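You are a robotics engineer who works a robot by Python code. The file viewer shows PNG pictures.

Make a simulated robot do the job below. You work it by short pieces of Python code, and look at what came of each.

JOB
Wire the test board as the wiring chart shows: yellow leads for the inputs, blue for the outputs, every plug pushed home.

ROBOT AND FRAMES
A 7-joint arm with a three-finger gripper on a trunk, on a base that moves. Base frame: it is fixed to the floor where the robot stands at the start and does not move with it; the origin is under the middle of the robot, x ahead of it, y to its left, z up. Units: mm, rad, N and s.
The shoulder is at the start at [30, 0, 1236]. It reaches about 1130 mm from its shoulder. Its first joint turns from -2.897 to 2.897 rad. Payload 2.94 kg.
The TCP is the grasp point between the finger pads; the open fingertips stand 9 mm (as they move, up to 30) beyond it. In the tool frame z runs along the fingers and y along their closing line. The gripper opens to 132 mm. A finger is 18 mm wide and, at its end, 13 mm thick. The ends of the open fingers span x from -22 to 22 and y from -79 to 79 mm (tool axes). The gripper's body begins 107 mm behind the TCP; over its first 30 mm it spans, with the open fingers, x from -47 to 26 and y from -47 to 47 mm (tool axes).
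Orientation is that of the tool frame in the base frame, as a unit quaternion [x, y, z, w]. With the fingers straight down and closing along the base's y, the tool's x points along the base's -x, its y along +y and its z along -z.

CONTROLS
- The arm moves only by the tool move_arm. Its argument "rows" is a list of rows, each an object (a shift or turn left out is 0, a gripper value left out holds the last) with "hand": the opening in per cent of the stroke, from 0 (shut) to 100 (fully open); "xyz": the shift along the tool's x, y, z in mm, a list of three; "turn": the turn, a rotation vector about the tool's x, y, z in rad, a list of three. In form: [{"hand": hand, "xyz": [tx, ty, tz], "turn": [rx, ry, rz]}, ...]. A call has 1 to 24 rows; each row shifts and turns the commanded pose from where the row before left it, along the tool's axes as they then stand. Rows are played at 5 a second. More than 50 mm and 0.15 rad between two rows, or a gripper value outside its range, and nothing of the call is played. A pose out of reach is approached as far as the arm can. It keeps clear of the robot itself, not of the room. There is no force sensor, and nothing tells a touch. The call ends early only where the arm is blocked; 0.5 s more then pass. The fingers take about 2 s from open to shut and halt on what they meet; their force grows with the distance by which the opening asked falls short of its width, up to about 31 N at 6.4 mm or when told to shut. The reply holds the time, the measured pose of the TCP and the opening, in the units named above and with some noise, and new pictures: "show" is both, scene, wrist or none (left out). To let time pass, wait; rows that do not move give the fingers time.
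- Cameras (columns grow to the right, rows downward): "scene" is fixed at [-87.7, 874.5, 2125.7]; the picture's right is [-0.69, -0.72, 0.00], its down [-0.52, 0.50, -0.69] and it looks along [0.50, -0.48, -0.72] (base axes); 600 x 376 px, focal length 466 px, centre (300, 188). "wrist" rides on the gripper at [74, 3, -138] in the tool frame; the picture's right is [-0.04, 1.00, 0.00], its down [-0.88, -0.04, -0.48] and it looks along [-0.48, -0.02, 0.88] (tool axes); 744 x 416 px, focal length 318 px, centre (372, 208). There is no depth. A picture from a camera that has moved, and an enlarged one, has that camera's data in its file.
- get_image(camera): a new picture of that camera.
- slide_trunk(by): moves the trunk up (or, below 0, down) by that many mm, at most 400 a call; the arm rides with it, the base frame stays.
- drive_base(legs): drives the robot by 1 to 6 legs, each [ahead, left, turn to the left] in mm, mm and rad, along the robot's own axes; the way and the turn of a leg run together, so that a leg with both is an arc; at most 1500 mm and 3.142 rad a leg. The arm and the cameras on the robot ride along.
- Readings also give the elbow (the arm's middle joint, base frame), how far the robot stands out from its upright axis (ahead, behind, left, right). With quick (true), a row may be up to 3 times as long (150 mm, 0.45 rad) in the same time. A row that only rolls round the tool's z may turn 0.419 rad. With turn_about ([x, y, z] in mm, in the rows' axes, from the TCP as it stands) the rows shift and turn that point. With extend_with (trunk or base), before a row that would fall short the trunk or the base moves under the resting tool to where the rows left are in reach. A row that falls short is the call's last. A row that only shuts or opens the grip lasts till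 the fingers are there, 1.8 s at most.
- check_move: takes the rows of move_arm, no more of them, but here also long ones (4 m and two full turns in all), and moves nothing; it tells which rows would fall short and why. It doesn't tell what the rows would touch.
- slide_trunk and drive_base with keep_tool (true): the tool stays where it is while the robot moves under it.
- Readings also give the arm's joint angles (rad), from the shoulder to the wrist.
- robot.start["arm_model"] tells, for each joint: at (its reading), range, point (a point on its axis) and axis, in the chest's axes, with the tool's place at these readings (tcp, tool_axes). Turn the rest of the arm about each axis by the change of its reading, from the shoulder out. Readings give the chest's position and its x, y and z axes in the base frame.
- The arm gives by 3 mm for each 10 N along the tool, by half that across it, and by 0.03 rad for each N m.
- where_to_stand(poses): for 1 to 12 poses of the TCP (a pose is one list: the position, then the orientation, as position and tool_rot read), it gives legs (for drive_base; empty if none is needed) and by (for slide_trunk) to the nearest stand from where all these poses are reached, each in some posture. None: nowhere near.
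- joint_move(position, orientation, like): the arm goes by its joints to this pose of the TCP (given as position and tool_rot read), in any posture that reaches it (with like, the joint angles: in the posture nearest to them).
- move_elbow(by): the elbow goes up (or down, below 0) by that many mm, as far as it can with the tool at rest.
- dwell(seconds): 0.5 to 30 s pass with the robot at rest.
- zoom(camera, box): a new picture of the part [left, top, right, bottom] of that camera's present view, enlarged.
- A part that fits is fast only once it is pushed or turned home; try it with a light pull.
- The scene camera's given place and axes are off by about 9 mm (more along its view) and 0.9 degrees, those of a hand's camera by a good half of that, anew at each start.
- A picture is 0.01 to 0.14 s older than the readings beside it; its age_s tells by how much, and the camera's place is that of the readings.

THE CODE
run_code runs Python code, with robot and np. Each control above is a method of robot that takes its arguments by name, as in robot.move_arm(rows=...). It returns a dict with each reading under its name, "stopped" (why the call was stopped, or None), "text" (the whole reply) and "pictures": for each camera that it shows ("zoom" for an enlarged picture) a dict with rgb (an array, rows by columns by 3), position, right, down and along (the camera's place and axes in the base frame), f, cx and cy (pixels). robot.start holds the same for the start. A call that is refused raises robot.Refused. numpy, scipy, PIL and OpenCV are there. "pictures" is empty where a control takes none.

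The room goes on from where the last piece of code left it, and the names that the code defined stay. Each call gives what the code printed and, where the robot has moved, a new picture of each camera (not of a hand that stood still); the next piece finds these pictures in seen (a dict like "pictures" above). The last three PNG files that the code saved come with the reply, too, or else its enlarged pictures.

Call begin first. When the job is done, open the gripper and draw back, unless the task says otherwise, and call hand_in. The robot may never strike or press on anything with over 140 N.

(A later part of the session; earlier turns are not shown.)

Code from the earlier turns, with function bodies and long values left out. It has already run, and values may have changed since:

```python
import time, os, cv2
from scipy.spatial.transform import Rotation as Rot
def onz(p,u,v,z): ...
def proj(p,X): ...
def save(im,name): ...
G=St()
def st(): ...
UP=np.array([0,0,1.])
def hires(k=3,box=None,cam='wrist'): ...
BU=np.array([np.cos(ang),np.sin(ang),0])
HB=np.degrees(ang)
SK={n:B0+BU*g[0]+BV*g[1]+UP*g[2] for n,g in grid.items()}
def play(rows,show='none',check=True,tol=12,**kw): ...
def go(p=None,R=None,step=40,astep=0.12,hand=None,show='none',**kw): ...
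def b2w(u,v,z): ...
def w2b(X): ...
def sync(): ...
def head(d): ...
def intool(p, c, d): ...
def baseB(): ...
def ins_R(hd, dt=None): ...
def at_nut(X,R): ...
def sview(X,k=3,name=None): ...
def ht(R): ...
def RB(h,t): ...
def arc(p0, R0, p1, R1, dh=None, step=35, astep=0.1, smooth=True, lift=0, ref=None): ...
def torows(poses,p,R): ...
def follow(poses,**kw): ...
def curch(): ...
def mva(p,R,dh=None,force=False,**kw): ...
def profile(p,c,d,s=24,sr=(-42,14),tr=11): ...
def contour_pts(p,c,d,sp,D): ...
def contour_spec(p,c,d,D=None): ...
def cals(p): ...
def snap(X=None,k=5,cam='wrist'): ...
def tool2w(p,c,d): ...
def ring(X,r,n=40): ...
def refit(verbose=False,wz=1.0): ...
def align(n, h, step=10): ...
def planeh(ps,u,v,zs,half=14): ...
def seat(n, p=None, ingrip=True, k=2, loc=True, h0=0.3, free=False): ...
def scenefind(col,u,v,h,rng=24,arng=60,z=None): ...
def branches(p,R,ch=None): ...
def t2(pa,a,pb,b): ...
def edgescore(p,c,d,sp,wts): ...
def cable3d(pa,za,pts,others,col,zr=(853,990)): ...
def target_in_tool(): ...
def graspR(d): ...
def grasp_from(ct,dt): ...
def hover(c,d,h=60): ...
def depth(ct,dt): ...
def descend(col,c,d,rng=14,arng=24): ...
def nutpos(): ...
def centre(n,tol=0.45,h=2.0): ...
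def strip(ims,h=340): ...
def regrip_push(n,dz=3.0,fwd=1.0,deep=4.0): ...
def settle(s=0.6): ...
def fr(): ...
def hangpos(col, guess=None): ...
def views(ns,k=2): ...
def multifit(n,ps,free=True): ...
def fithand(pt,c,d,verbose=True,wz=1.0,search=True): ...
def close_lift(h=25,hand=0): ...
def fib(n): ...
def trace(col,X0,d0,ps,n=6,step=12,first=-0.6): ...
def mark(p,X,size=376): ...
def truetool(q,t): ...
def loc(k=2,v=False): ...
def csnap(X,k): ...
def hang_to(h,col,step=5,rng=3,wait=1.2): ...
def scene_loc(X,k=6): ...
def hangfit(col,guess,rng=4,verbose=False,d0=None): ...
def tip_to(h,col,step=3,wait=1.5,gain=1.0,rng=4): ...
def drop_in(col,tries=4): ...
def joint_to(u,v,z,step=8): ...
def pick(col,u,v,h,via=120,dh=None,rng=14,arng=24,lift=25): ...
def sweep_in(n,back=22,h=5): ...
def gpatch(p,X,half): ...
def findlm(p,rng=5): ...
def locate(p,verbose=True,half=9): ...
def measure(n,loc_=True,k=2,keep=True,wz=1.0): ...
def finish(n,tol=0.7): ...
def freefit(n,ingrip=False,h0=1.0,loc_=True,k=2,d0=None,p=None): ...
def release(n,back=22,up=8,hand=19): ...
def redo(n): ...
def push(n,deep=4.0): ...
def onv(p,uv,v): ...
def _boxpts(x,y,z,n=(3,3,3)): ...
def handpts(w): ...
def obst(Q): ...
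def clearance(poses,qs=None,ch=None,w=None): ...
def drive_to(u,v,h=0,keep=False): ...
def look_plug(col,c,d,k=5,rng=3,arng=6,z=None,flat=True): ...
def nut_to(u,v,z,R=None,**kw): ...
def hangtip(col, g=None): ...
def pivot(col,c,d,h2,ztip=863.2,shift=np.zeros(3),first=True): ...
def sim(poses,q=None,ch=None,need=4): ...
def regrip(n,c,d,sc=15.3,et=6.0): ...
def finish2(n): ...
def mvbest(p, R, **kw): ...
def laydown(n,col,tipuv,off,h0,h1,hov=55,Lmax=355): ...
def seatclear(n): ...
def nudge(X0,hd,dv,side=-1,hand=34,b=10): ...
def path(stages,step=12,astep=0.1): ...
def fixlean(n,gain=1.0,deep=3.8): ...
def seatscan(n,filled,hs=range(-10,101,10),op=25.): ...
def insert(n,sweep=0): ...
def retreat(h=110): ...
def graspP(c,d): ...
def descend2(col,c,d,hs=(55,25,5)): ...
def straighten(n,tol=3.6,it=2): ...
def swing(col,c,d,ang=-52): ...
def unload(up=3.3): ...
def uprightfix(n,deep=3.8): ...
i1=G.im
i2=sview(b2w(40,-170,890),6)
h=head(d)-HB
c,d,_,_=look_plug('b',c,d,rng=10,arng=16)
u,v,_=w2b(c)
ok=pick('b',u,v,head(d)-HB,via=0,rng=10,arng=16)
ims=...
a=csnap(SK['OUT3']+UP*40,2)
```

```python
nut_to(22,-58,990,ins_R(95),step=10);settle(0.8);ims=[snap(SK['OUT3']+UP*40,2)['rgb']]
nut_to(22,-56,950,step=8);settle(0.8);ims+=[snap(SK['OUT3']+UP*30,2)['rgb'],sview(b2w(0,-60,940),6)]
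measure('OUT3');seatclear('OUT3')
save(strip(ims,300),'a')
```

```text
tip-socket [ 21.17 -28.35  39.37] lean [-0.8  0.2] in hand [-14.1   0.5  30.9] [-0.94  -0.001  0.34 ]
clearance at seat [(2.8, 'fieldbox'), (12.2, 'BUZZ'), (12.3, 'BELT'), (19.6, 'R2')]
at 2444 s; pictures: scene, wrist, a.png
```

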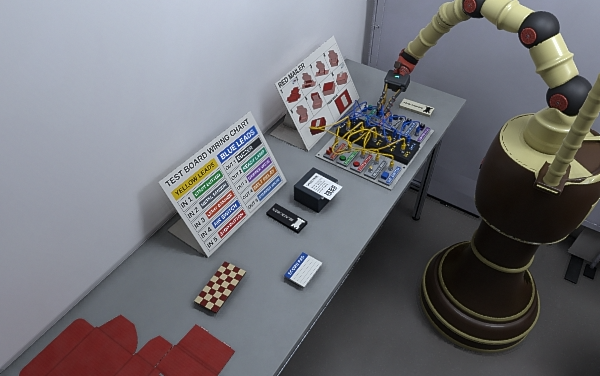

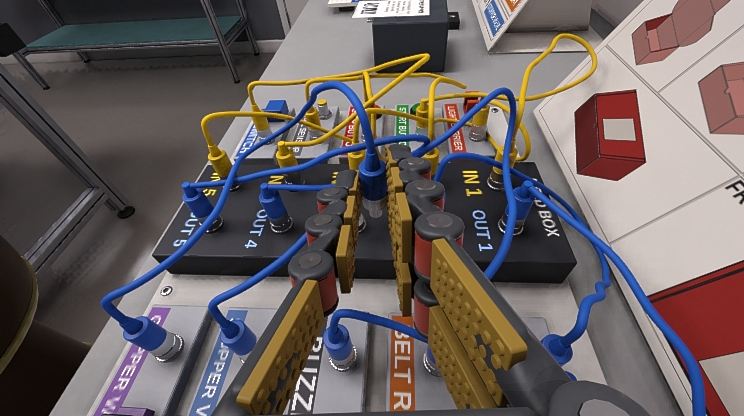

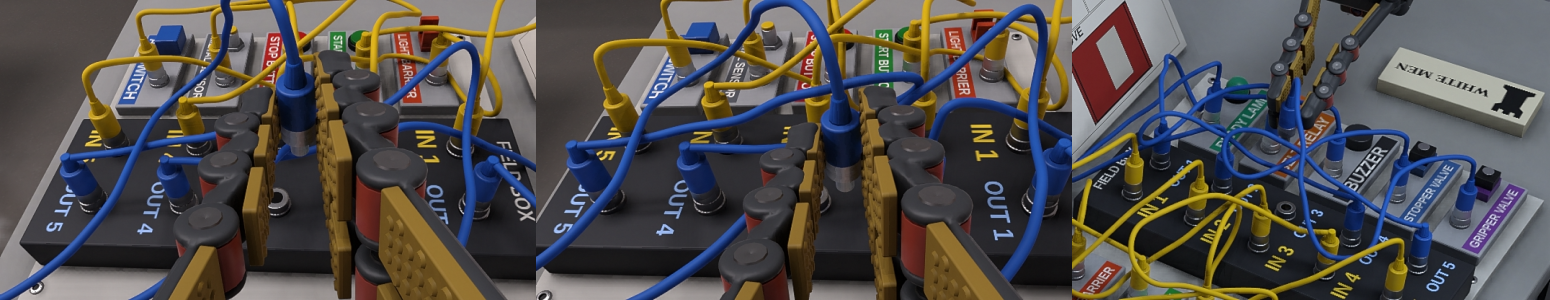

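```python
sync();e=G.cw+G.dw*11-SK['OUT3']
go(G.cp-UP*(e[2]-14)-BU*8,step=6);settle(0.6);ims=[snap(SK['OUT3']+UP*20,3)['rgb']]
e=measure('OUT3');go(G.cp-e+UP*11,step=4);settle(0.8);measure('OUT3');seatclear('OUT3')
save(strip(ims+[G.im,sview(b2w(0,-40,930),6)],330),'a')
```

```text
tip-socket [ 14.85 -29.17  14.66] lean [-0.7  0.2] in hand [-14.1   0.5  30.9] [-0.941  0.     0.339]
tip-socket [-1.68  1.41 10.86] lean [-0.7 -0.2] in hand [-14.1   0.5  30.8] [-0.943  0.     0.334]
clearance at seat [(2.8, 'fieldbox'), (12.1, 'BUZZ'), (12.4, 'BELT'), (19.7, 'R2')]
at 2449 s; pictures: scene, wrist, a.png
```

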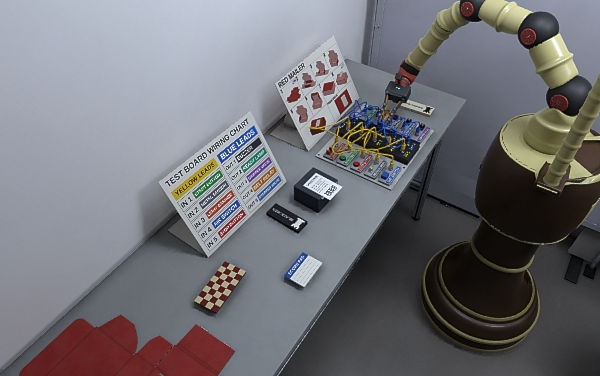

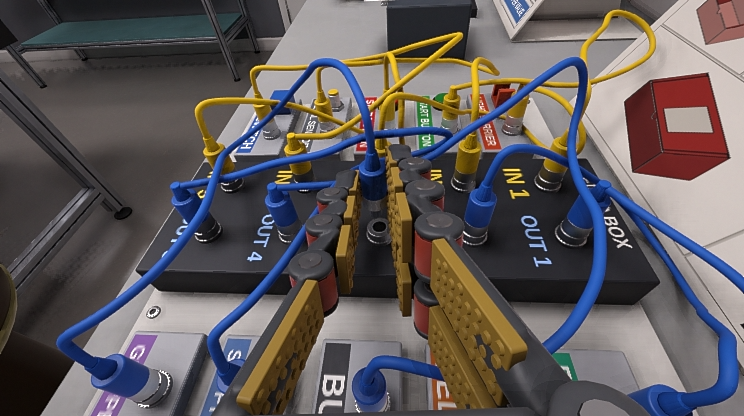

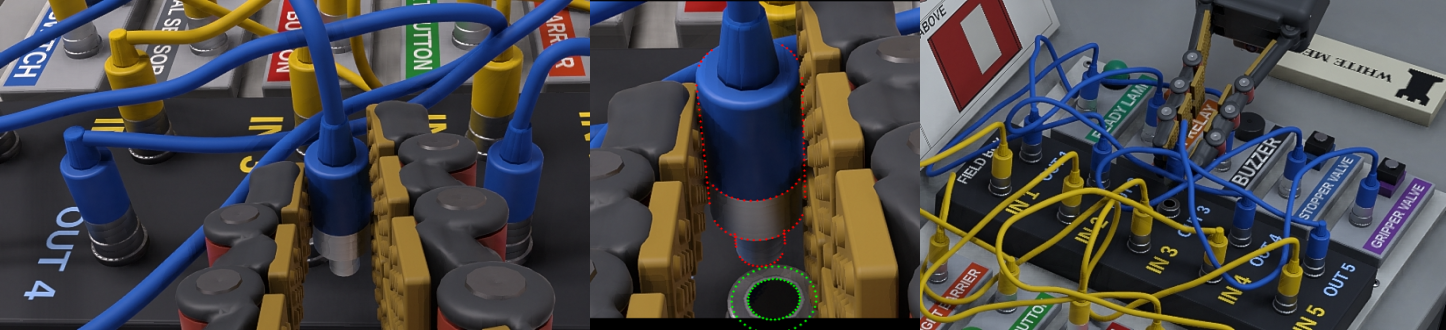

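```python
align('OUT3',8);measure('OUT3');ok=finish('OUT3');print(ok)
save(strip(G.ims,330),'a')
```

```text
tip-socket [0.82 0.01 7.59] lean [-0.2  0. ] in hand [-14.1   0.5  30.9] [-0.941 -0.001  0.339]
tip-socket [-0.2   0.54  2.66] lean [0.2 0.3] in hand [-14.1   0.5  30.9] [-0.941 -0.     0.339]
centred True
lag [-0.116 -0.62   2.06 ]
tip-socket [ 0.09 -0.47 -3.4 ] lean [1.  0.5] in hand [-14.    0.7  30.9] [-0.941  0.009  0.338]
pushed, lag [ 1.184 -0.62   3.46 ] 14.7
OUT3 fit 20 gap -0.32 top leans fwd/right [-2.  -0.7]
pull, lag [ 1.284  0.58  -1.04 ]
OUT3 fit 21 gap 0.02 top leans fwd/right [-1.9 -0.8]
home True
OUT3 fit 65 gap 0.72 top leans fwd/right [-3.3 -0.3]
RESULT OUT3 [0.72 3.34]
True
at 2463 s; pictures: scene, wrist, a.png
```

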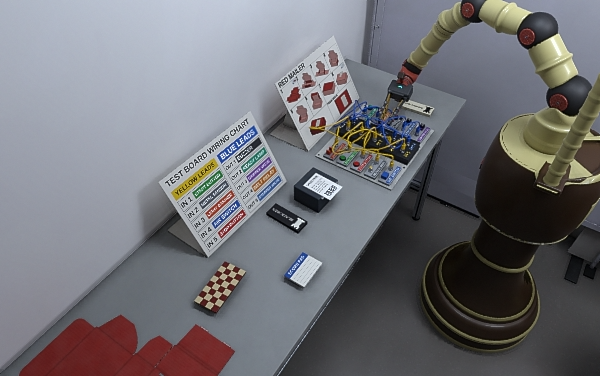

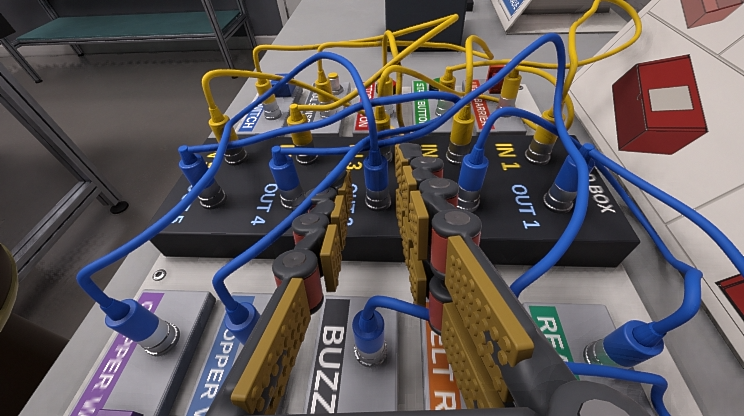

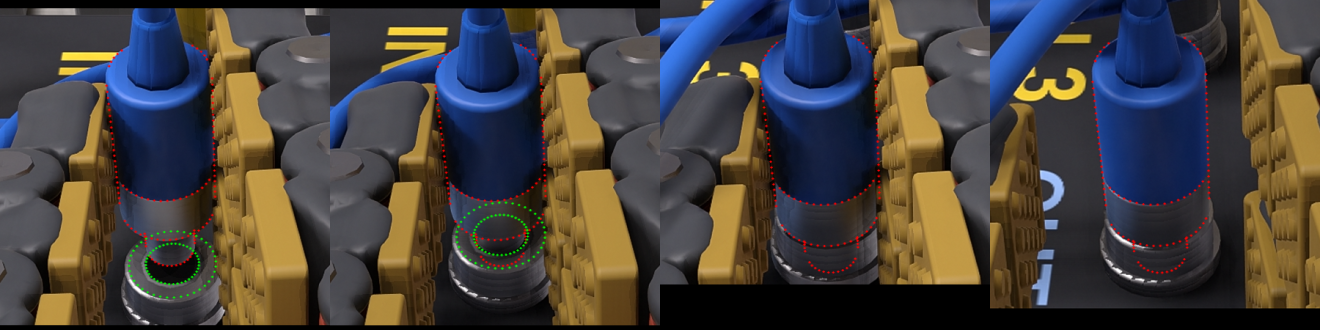

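```python
n='OUT3';c,d=freefit(n,False,0.5);c,d=regrip(n,c,d,sc=15.8)
save(strip([G.im,csnap(SK[n]+UP*15,4)['rgb']],416),'a')
```

```text
OUT3 fit 65 gap 0.70 top leans fwd/right [-3.3 -0.3]
OUT3 fit 64 gap 0.47 top leans fwd/right [-2.6 -0.3]
depth past axis: outer finger 10.9 thumb 6.0 third 1.1; nut ahead of centre 16.0 side -0.1
at 2465 s; pictures: scene, wrist, a.png
```

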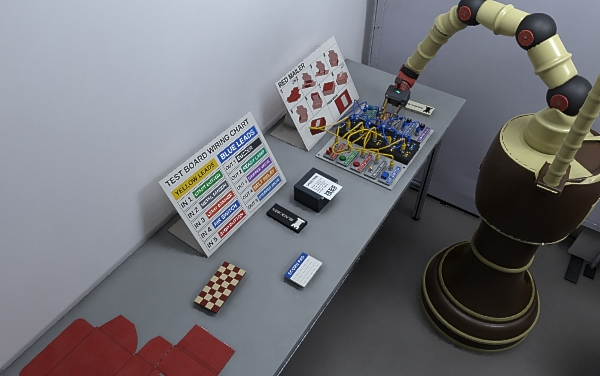

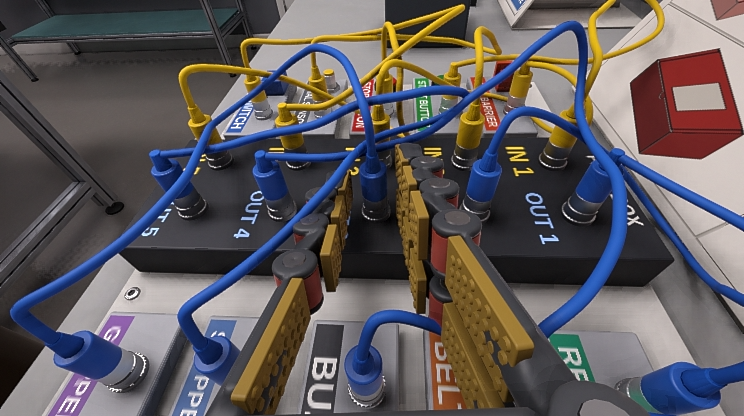

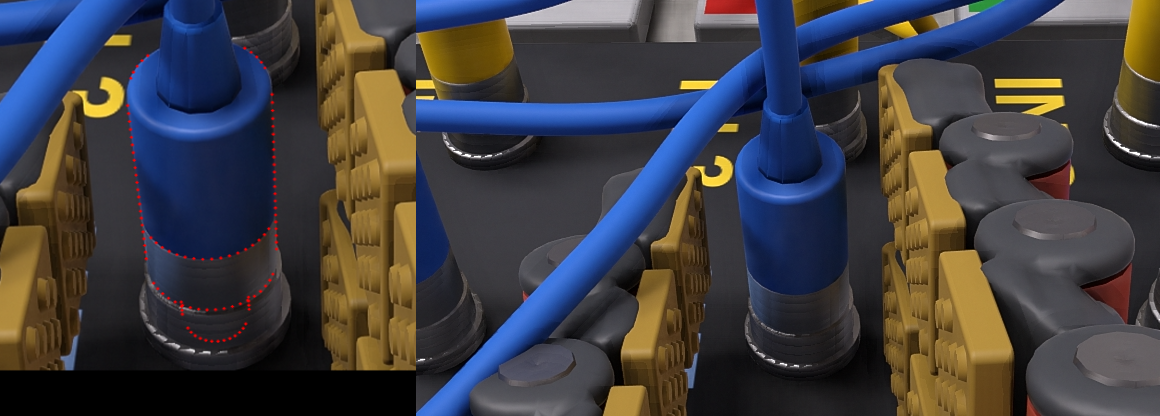

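```python
play([{'hand':13}]);play([{'hand':0}]);settle(0.5);sync();go(G.cp-UP*4.0,step=1.5);settle(0.5);G.ims=[]
for i in range(3):
    c,d=freefit(n,True,0.2);G.ims.append(csnap(SK[n]+UP*5,6)['rgb'][215:416,260:480]);print(G.p-G.cp)
    ax=np.cross(d,-UP);ang=np.degrees(np.linalg.norm(ax))
    if ang<0.9 or i==2: break
    Rr=Rot.from_rotvec(ax*min(1,2.8/ang)).as_matrix();piv=G.cp+G.cR@intool(G.ps,c,d)[0]
    go(piv+Rr@(G.cp-piv),Rr@G.cR,step=1.5);settle(0.8)
unload();print(np.round(release(n),2))
save(strip(G.ims,330),'a')
```

```text
OUT3 fit 21 gap -0.44 top leans fwd/right [-1.8  0.8]
[ 0.3 -0.1  3.4]
OUT3 fit 19 gap -0.46 top leans fwd/right [-0.7 -0.2]
[ 1.004 -1.295  3.586]
OUT3 fit 67 gap 0.06 top leans fwd/right [-1.8  0.2]
[0.06 1.77]
at 2474 s; pictures: scene, wrist, a.png
```

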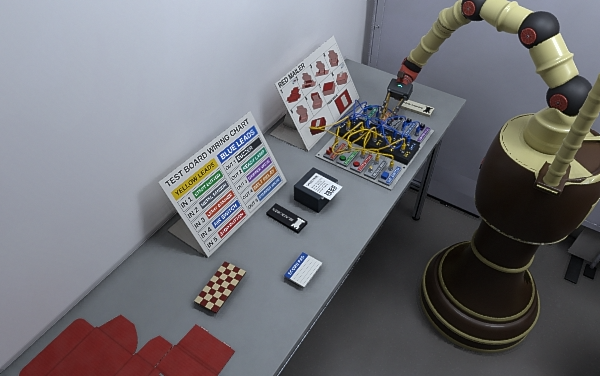

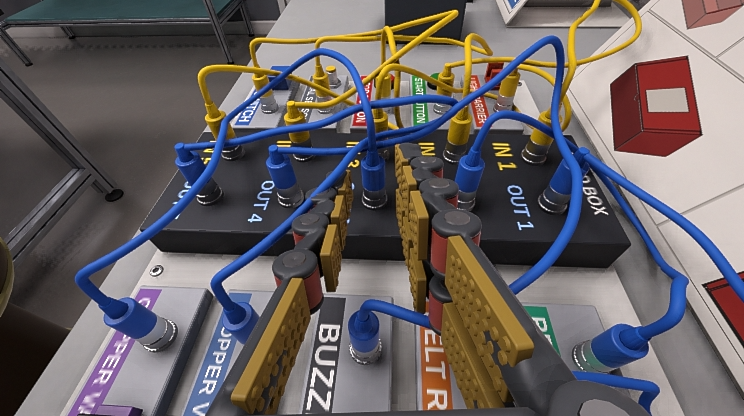

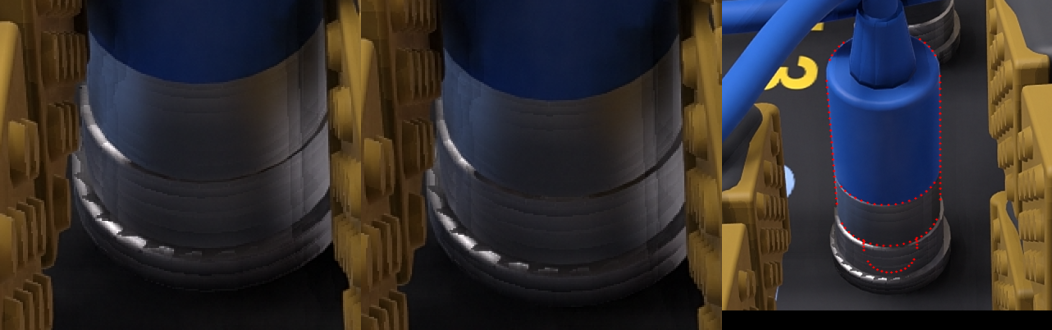

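```python
sync();go(G.cp-G.R[:,2]*40+UP*5,step=7);settle(0.6);ims=[sview(b2w(0,-80,940),6)]
go(G.cp-G.R[:,2]*35+UP*35,step=8);go(G.cp+UP*50,step=10);settle(1);ims.append(sview(b2w(0,-80,940),6))
save(strip(ims,400),'a')
```

```text
at 2481 s; pictures: scene, wrist, a.png
```

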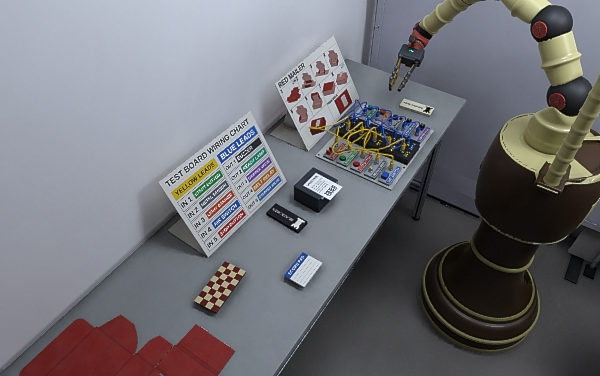

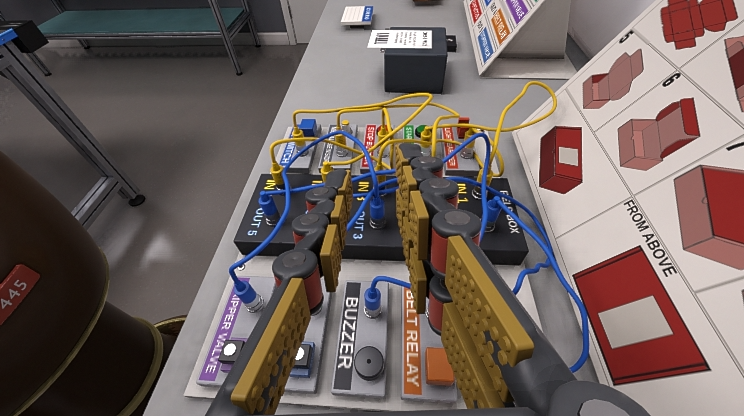

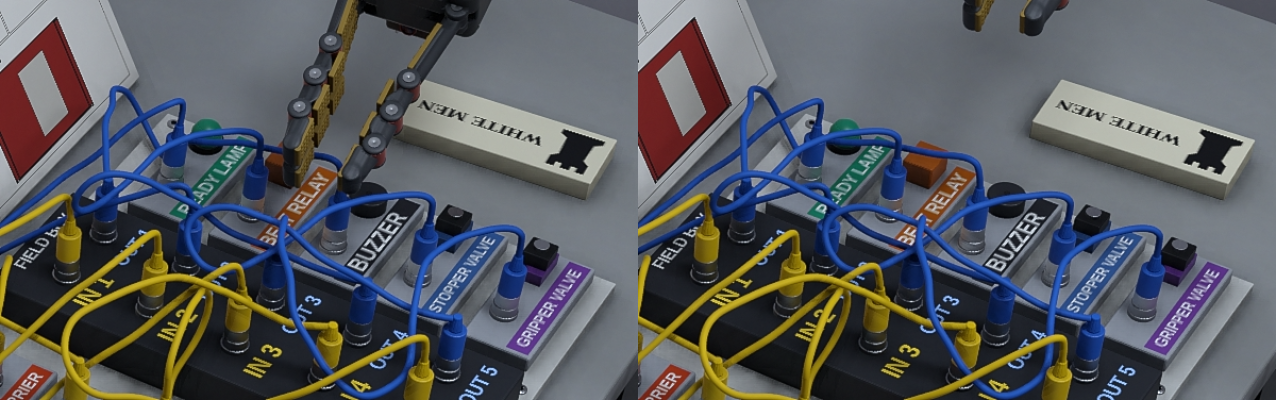

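```python
def seatpic(p,n,half=15,size=200,h=4):
    X=SK[n]+UP*h;uv=proj(p,X[None])[0];s=p['f']/((X-p['position'])@p['along'])
    M=np.array([[2*half*s/size,0,uv[0]-half*s],[0,2*half*s/size,uv[1]-half*s]])
    im=cv2.warpAffine(p['rgb'],M,(size,size),flags=cv2.INTER_CUBIC|cv2.WARP_INVERSE_MAP).copy()
    im=(255*(im/255.)**0.75).astype(np.uint8);cv2.putText(im,n,(3,16),0,0.55,(255,60,60),2);return im
import cv2
VW={}
def inspect_(ns):
    vs=views(ns);ims=[]
    for n in ns:
        VW.setdefault(n,[]).append(vs[n])
        try: freefit(n,False,0.2,p=vs[n])
        except Exception as e: print(n,'nofit',e)
        ims.append(seatpic(vs[n],n,size=260))
    return ims
G.loud=True
mva(b2w(0,-260,1050),RB(-90,-70),step=15);play([{'hand':100}]);mva(b2w(0,-240,965),RB(-90,-78),step=12);settle(1);G.loud=False
a=inspect_(['GRIP','STOPPER','BUZZ','BELT','READY','OUT5','OUT4','OUT3','OUT2','OUT1'])
save(np.vstack([np.hstack(a[:5]),np.hstack(a[5:])]),'a')
```

```text
sim miss 0.0 margin 0.35 jump 0.02 min|q6| 1.56 clear (95.2, 'walls', 9, 195) end [0.6  0.86 0.32 1.26 0.89 1.65 0.56]
sim miss 0.0 margin 0.31 jump 0.01 min|q6| 1.65 clear (55.9, 'R2', 9, 0) end [0.59 1.09 0.29 1.19 0.96 1.69 0.47]
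locate 0 + 20 corr [-0.9  2.1  2.5  0.8 -1.  -0. ] med 0.01
GRIP fit 63 gap 0.15 top leans fwd/right [ 0.7 -1.8]
STOPPER fit 69 gap 0.00 top leans fwd/right [ 1.4 -1.1]
BUZZ fit 70 gap -0.42 top leans fwd/right [-0.2  1.7]
BELT fit 69 gap -0.35 top leans fwd/right [ 0.9 -0.3]
READY fit 43 gap 0.01 top leans fwd/right [-1.9 -1.3]
OUT5 fit 50 gap -0.22 top leans fwd/right [ 0.8 -0.3]
OUT4 fit 43 gap -0.21 top leans fwd/right [-0.5  0.2]
OUT3 fit 64 gap -0.41 top leans fwd/right [-0.3  0.3]
OUT2 fit 66 gap -0.12 top leans fwd/right [0.5 0.6]
OUT1 fit 58 gap 0.10 top leans fwd/right [-0.2  0.7]
at 2490 s; pictures: scene, wrist, a.png
```

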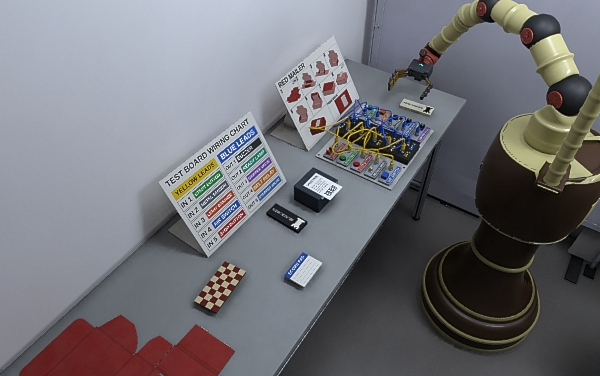

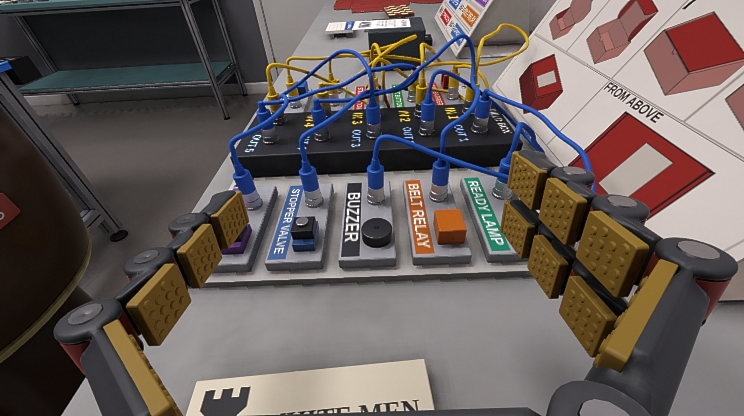

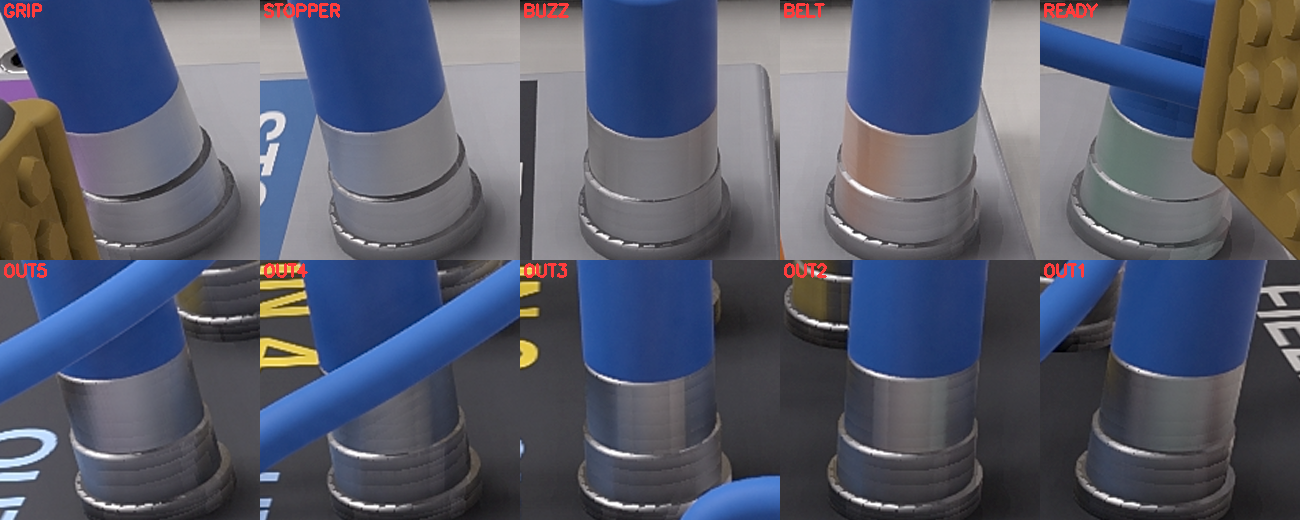

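```python
mva(G.p+UP*200,G.R);mva(b2w(-20,-50,1220),RB(-20,0),step=25);settle()
drive_to(-600,200)
G.loud=True;mva(b2w(-20,230,1150),RB(90,-30),step=25);mva(b2w(-10,245,1000),RB(90,-72),step=12);settle(1);G.loud=False;st()
a=inspect_(['LIGHT','START','STOP','METAL','AIR','IN1','IN2','IN3','IN4','IN5'])
save(np.vstack([np.hstack(a[:5]),np.hstack(a[5:])]),'a')
```

```text
base [-600.274  195.699    0.564] tcp [ -22.516  275.824 1221.2  ]
sim miss 0.0 margin 0.70 jump 0.10 min|q6| 1.11 clear (213.0, 'prize', 24, 3) end [-0.28  0.23  0.45  1.56 -0.56  1.13 -0.98]
sim miss 0.0 margin 0.48 jump 0.06 min|q6| 1.13 clear (59.9, 'prize', 15, 129) end [-0.48  0.86  0.38  1.39 -1.    1.52 -0.45]
t 2511.4 p [671.1 -88.5 999.7] z [ 0.211 -0.927 -0.31 ] x [ 0.066 -0.303  0.951] open 132.1 q [-0.485  0.766  0.543  1.29  -0.993  1.534 -0.464] elb [425.1, -7.2, 1421.7] base [107.6, -267.7, 0.231] trunk [-306.0, 234.0]
locate 0 + 21 corr [-0.4 -1.9  0.9  1.1  3.5 -2.3] med 0.01
LIGHT fit 41 gap 0.14 top leans fwd/right [-0.   1.4]
START fit 61 gap -0.25 top leans fwd/right [0.7 0.6]
STOP fit 54 gap -0.70 top leans fwd/right [ 2.5 -1.1]
METAL fit 69 gap -0.53 top leans fwd/right [0.8 0.9]
AIR fit 69 gap -0.38 top leans fwd/right [0.9 0.9]
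IN1 fit 65 gap -0.10 top leans fwd/right [-0.5 -0.6]
IN2 fit 56 gap 0.12 top leans fwd/right [1.  0.7]
IN3 fit 47 gap -0.44 top leans fwd/right [ 0.8 -0.9]
IN4 fit 62 gap -0.51 top leans fwd/right [0.8 0.9]
IN5 fit 46 gap -0.45 top leans fwd/right [1.4 0.8]
at 2511 s; pictures: scene, wrist, a.png
```

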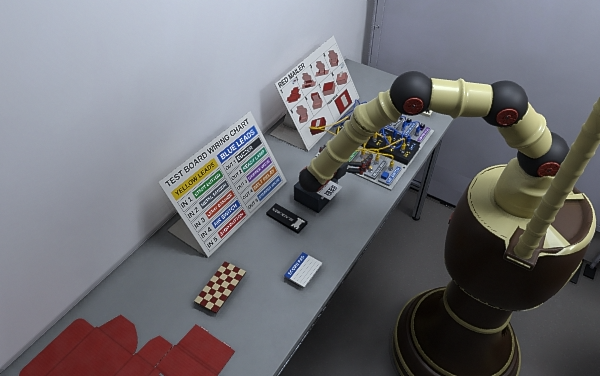

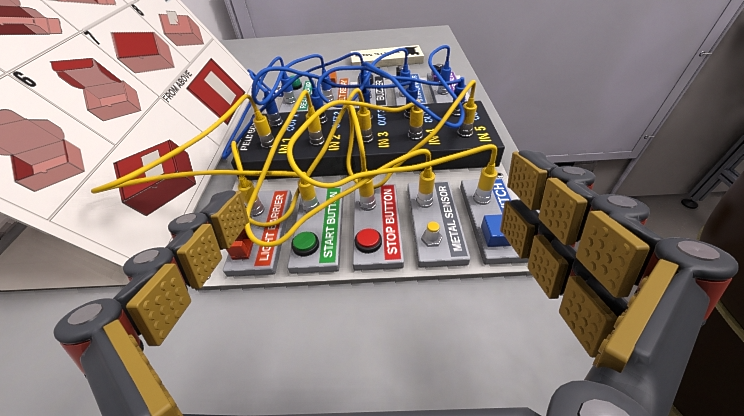

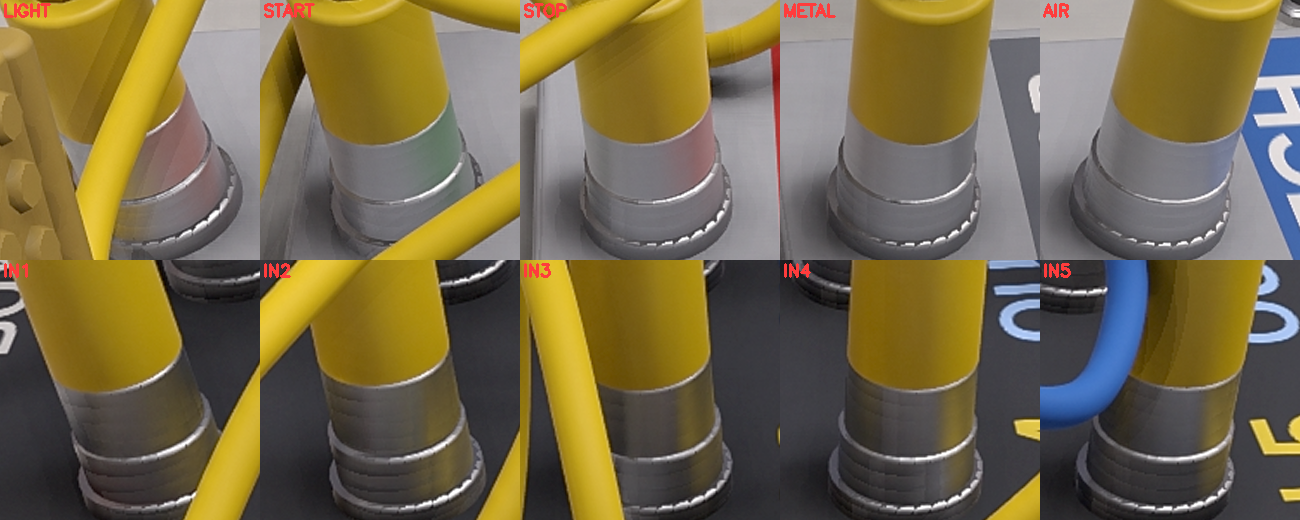

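```python
mva(G.p+UP*170,G.R);mva(b2w(-10,20,1130),RB(90,-15),step=25);settle(1)
p=hires(2);save(p['rgb'],'a')
mva(b2w(-150,150,1300),RB(0,0),step=25);settle();drive_to(-760,150);settle(3);st()
s0=robot.start['pictures']['scene']['rgb'];s1=robot.get_image(camera='scene')['pictures']['scene']['rgb']
big=lambda im:cv2.resize(im[20:376,0:500],None,fx=1.45,fy=1.45,interpolation=cv2.INTER_CUBIC)
save(np.hstack([big(s0),big(s1)]),'b')
```

```text
base [-761.135  151.093    0.392] tcp [-312.052  100.247 1300.7  ]
t 2528.8 p [ 410.2 -295.6 1299.2] z [-0.     0.002 -1.   ] x [-0.975 -0.221 -0.   ] open 132.1 q [ 0.129 -0.204  0.307  1.834  0.003  1.203 -0.122] elb [9.4, -339.0, 1678.0] base [-39.3, -346.5, 0.23] trunk [-306.0, 234.0]
at 2529 s; pictures: scene, wrist, a.png, b.png
```

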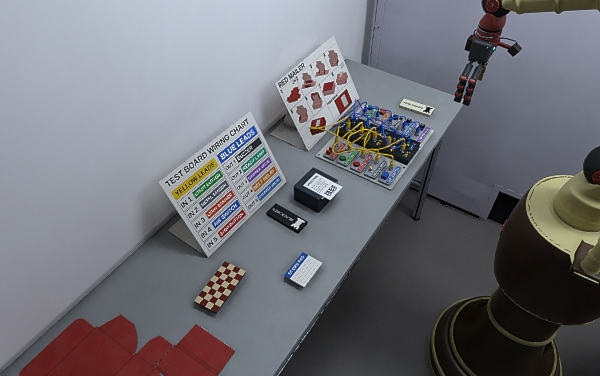

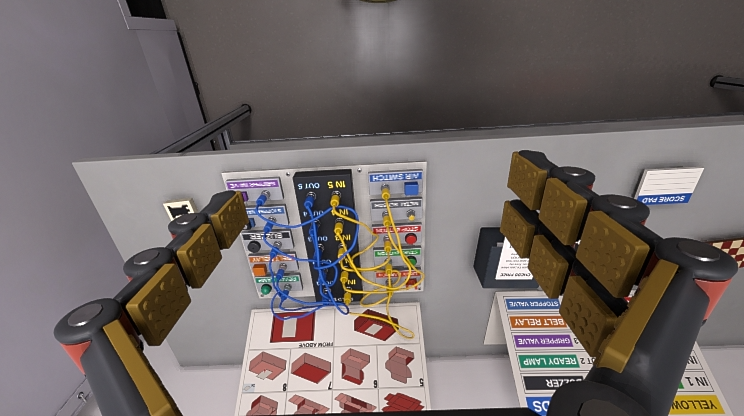

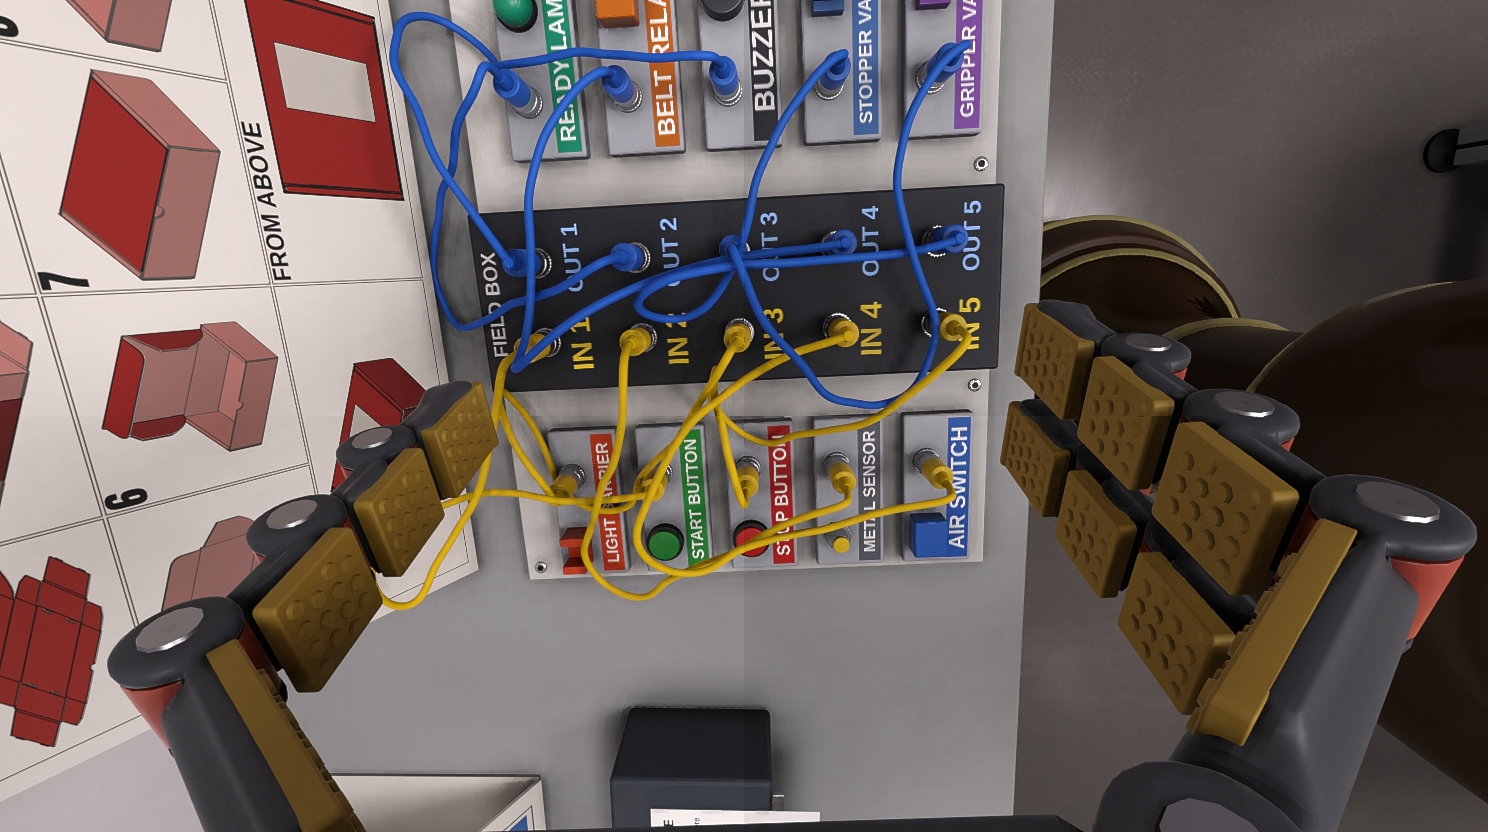

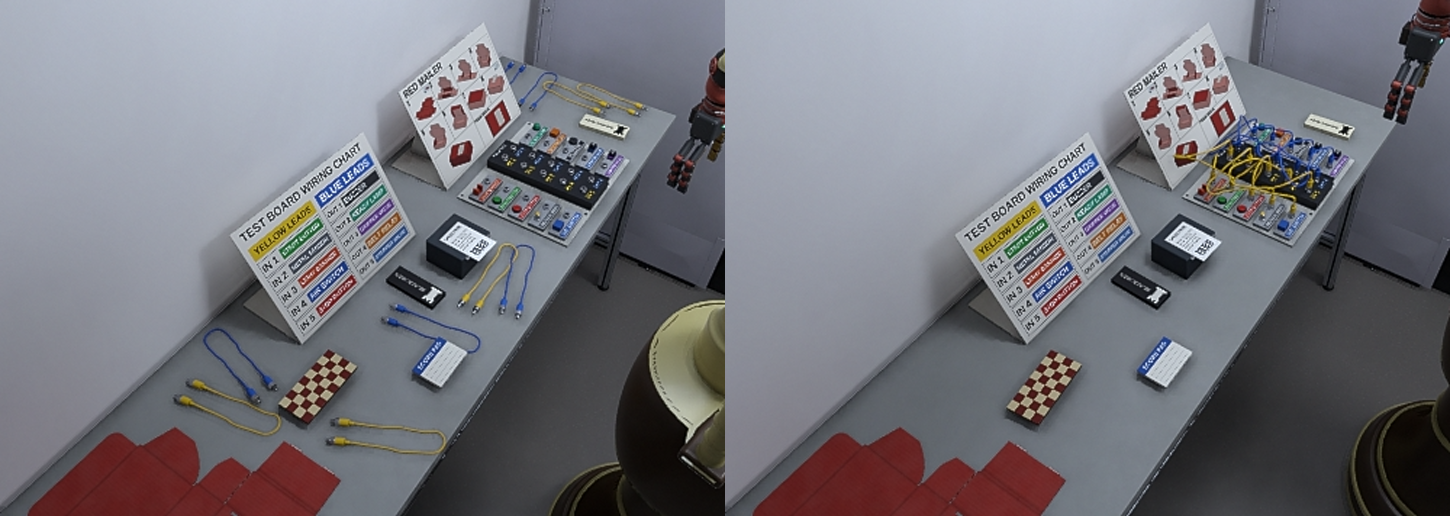

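```python
g0=cv2.cvtColor(s0,cv2.COLOR_RGB2GRAY).astype(np.float32);g1=cv2.cvtColor(s1,cv2.COLOR_RGB2GRAY).astype(np.float32)
ps=robot.start['pictures']['scene']
for nm,(x,y,w,h) in dict(chess=(219,286,26,27),pad=(303,270,20,18),black=(286,218,20,14),prize=(318,191,22,20),white=(417,107,18,9),mailer=(310,80,25,30),chart=(222,190,40,40),flat=(120,345,60,28)).items():
    m=np.zeros(g0.shape,np.uint8);m[y-h:y+h,x-w:x+w]=255;W=np.eye(2,3,dtype=np.float32)
    try:
        cc,W=cv2.findTransformECC(g0,g1,W,cv2.MOTION_EUCLIDEAN,(3,200,1e-6),m,3);q=W@[x,y,1]
        print(nm,'shift mm %.1f'%np.linalg.norm(onz(ps,q[0],q[1],865)-onz(ps,x,y,865)),'turn deg %.1f'%np.degrees(np.arcsin(W[1,0])),'cc %.2f'%cc)
    except Exception as e: print(nm,'fail')
```

```text
chess shift mm 3.8 turn deg -5.0 cc 0.97
pad shift mm 0.2 turn deg 0.1 cc 1.00
black shift mm 0.1 turn deg 0.0 cc 1.00
prize shift mm 0.0 turn deg -0.1 cc 1.00
white shift mm 0.3 turn deg 0.3 cc 0.99
mailer shift mm 0.0 turn deg 0.0 cc 1.00
chart shift mm 0.0 turn deg 0.0 cc 0.99
flat shift mm 0.1 turn deg 0.0 cc 1.00
at 2529 s; pictures: none, as the robot has not moved
```

Request:
hand_in()

```text
Handed in.
```

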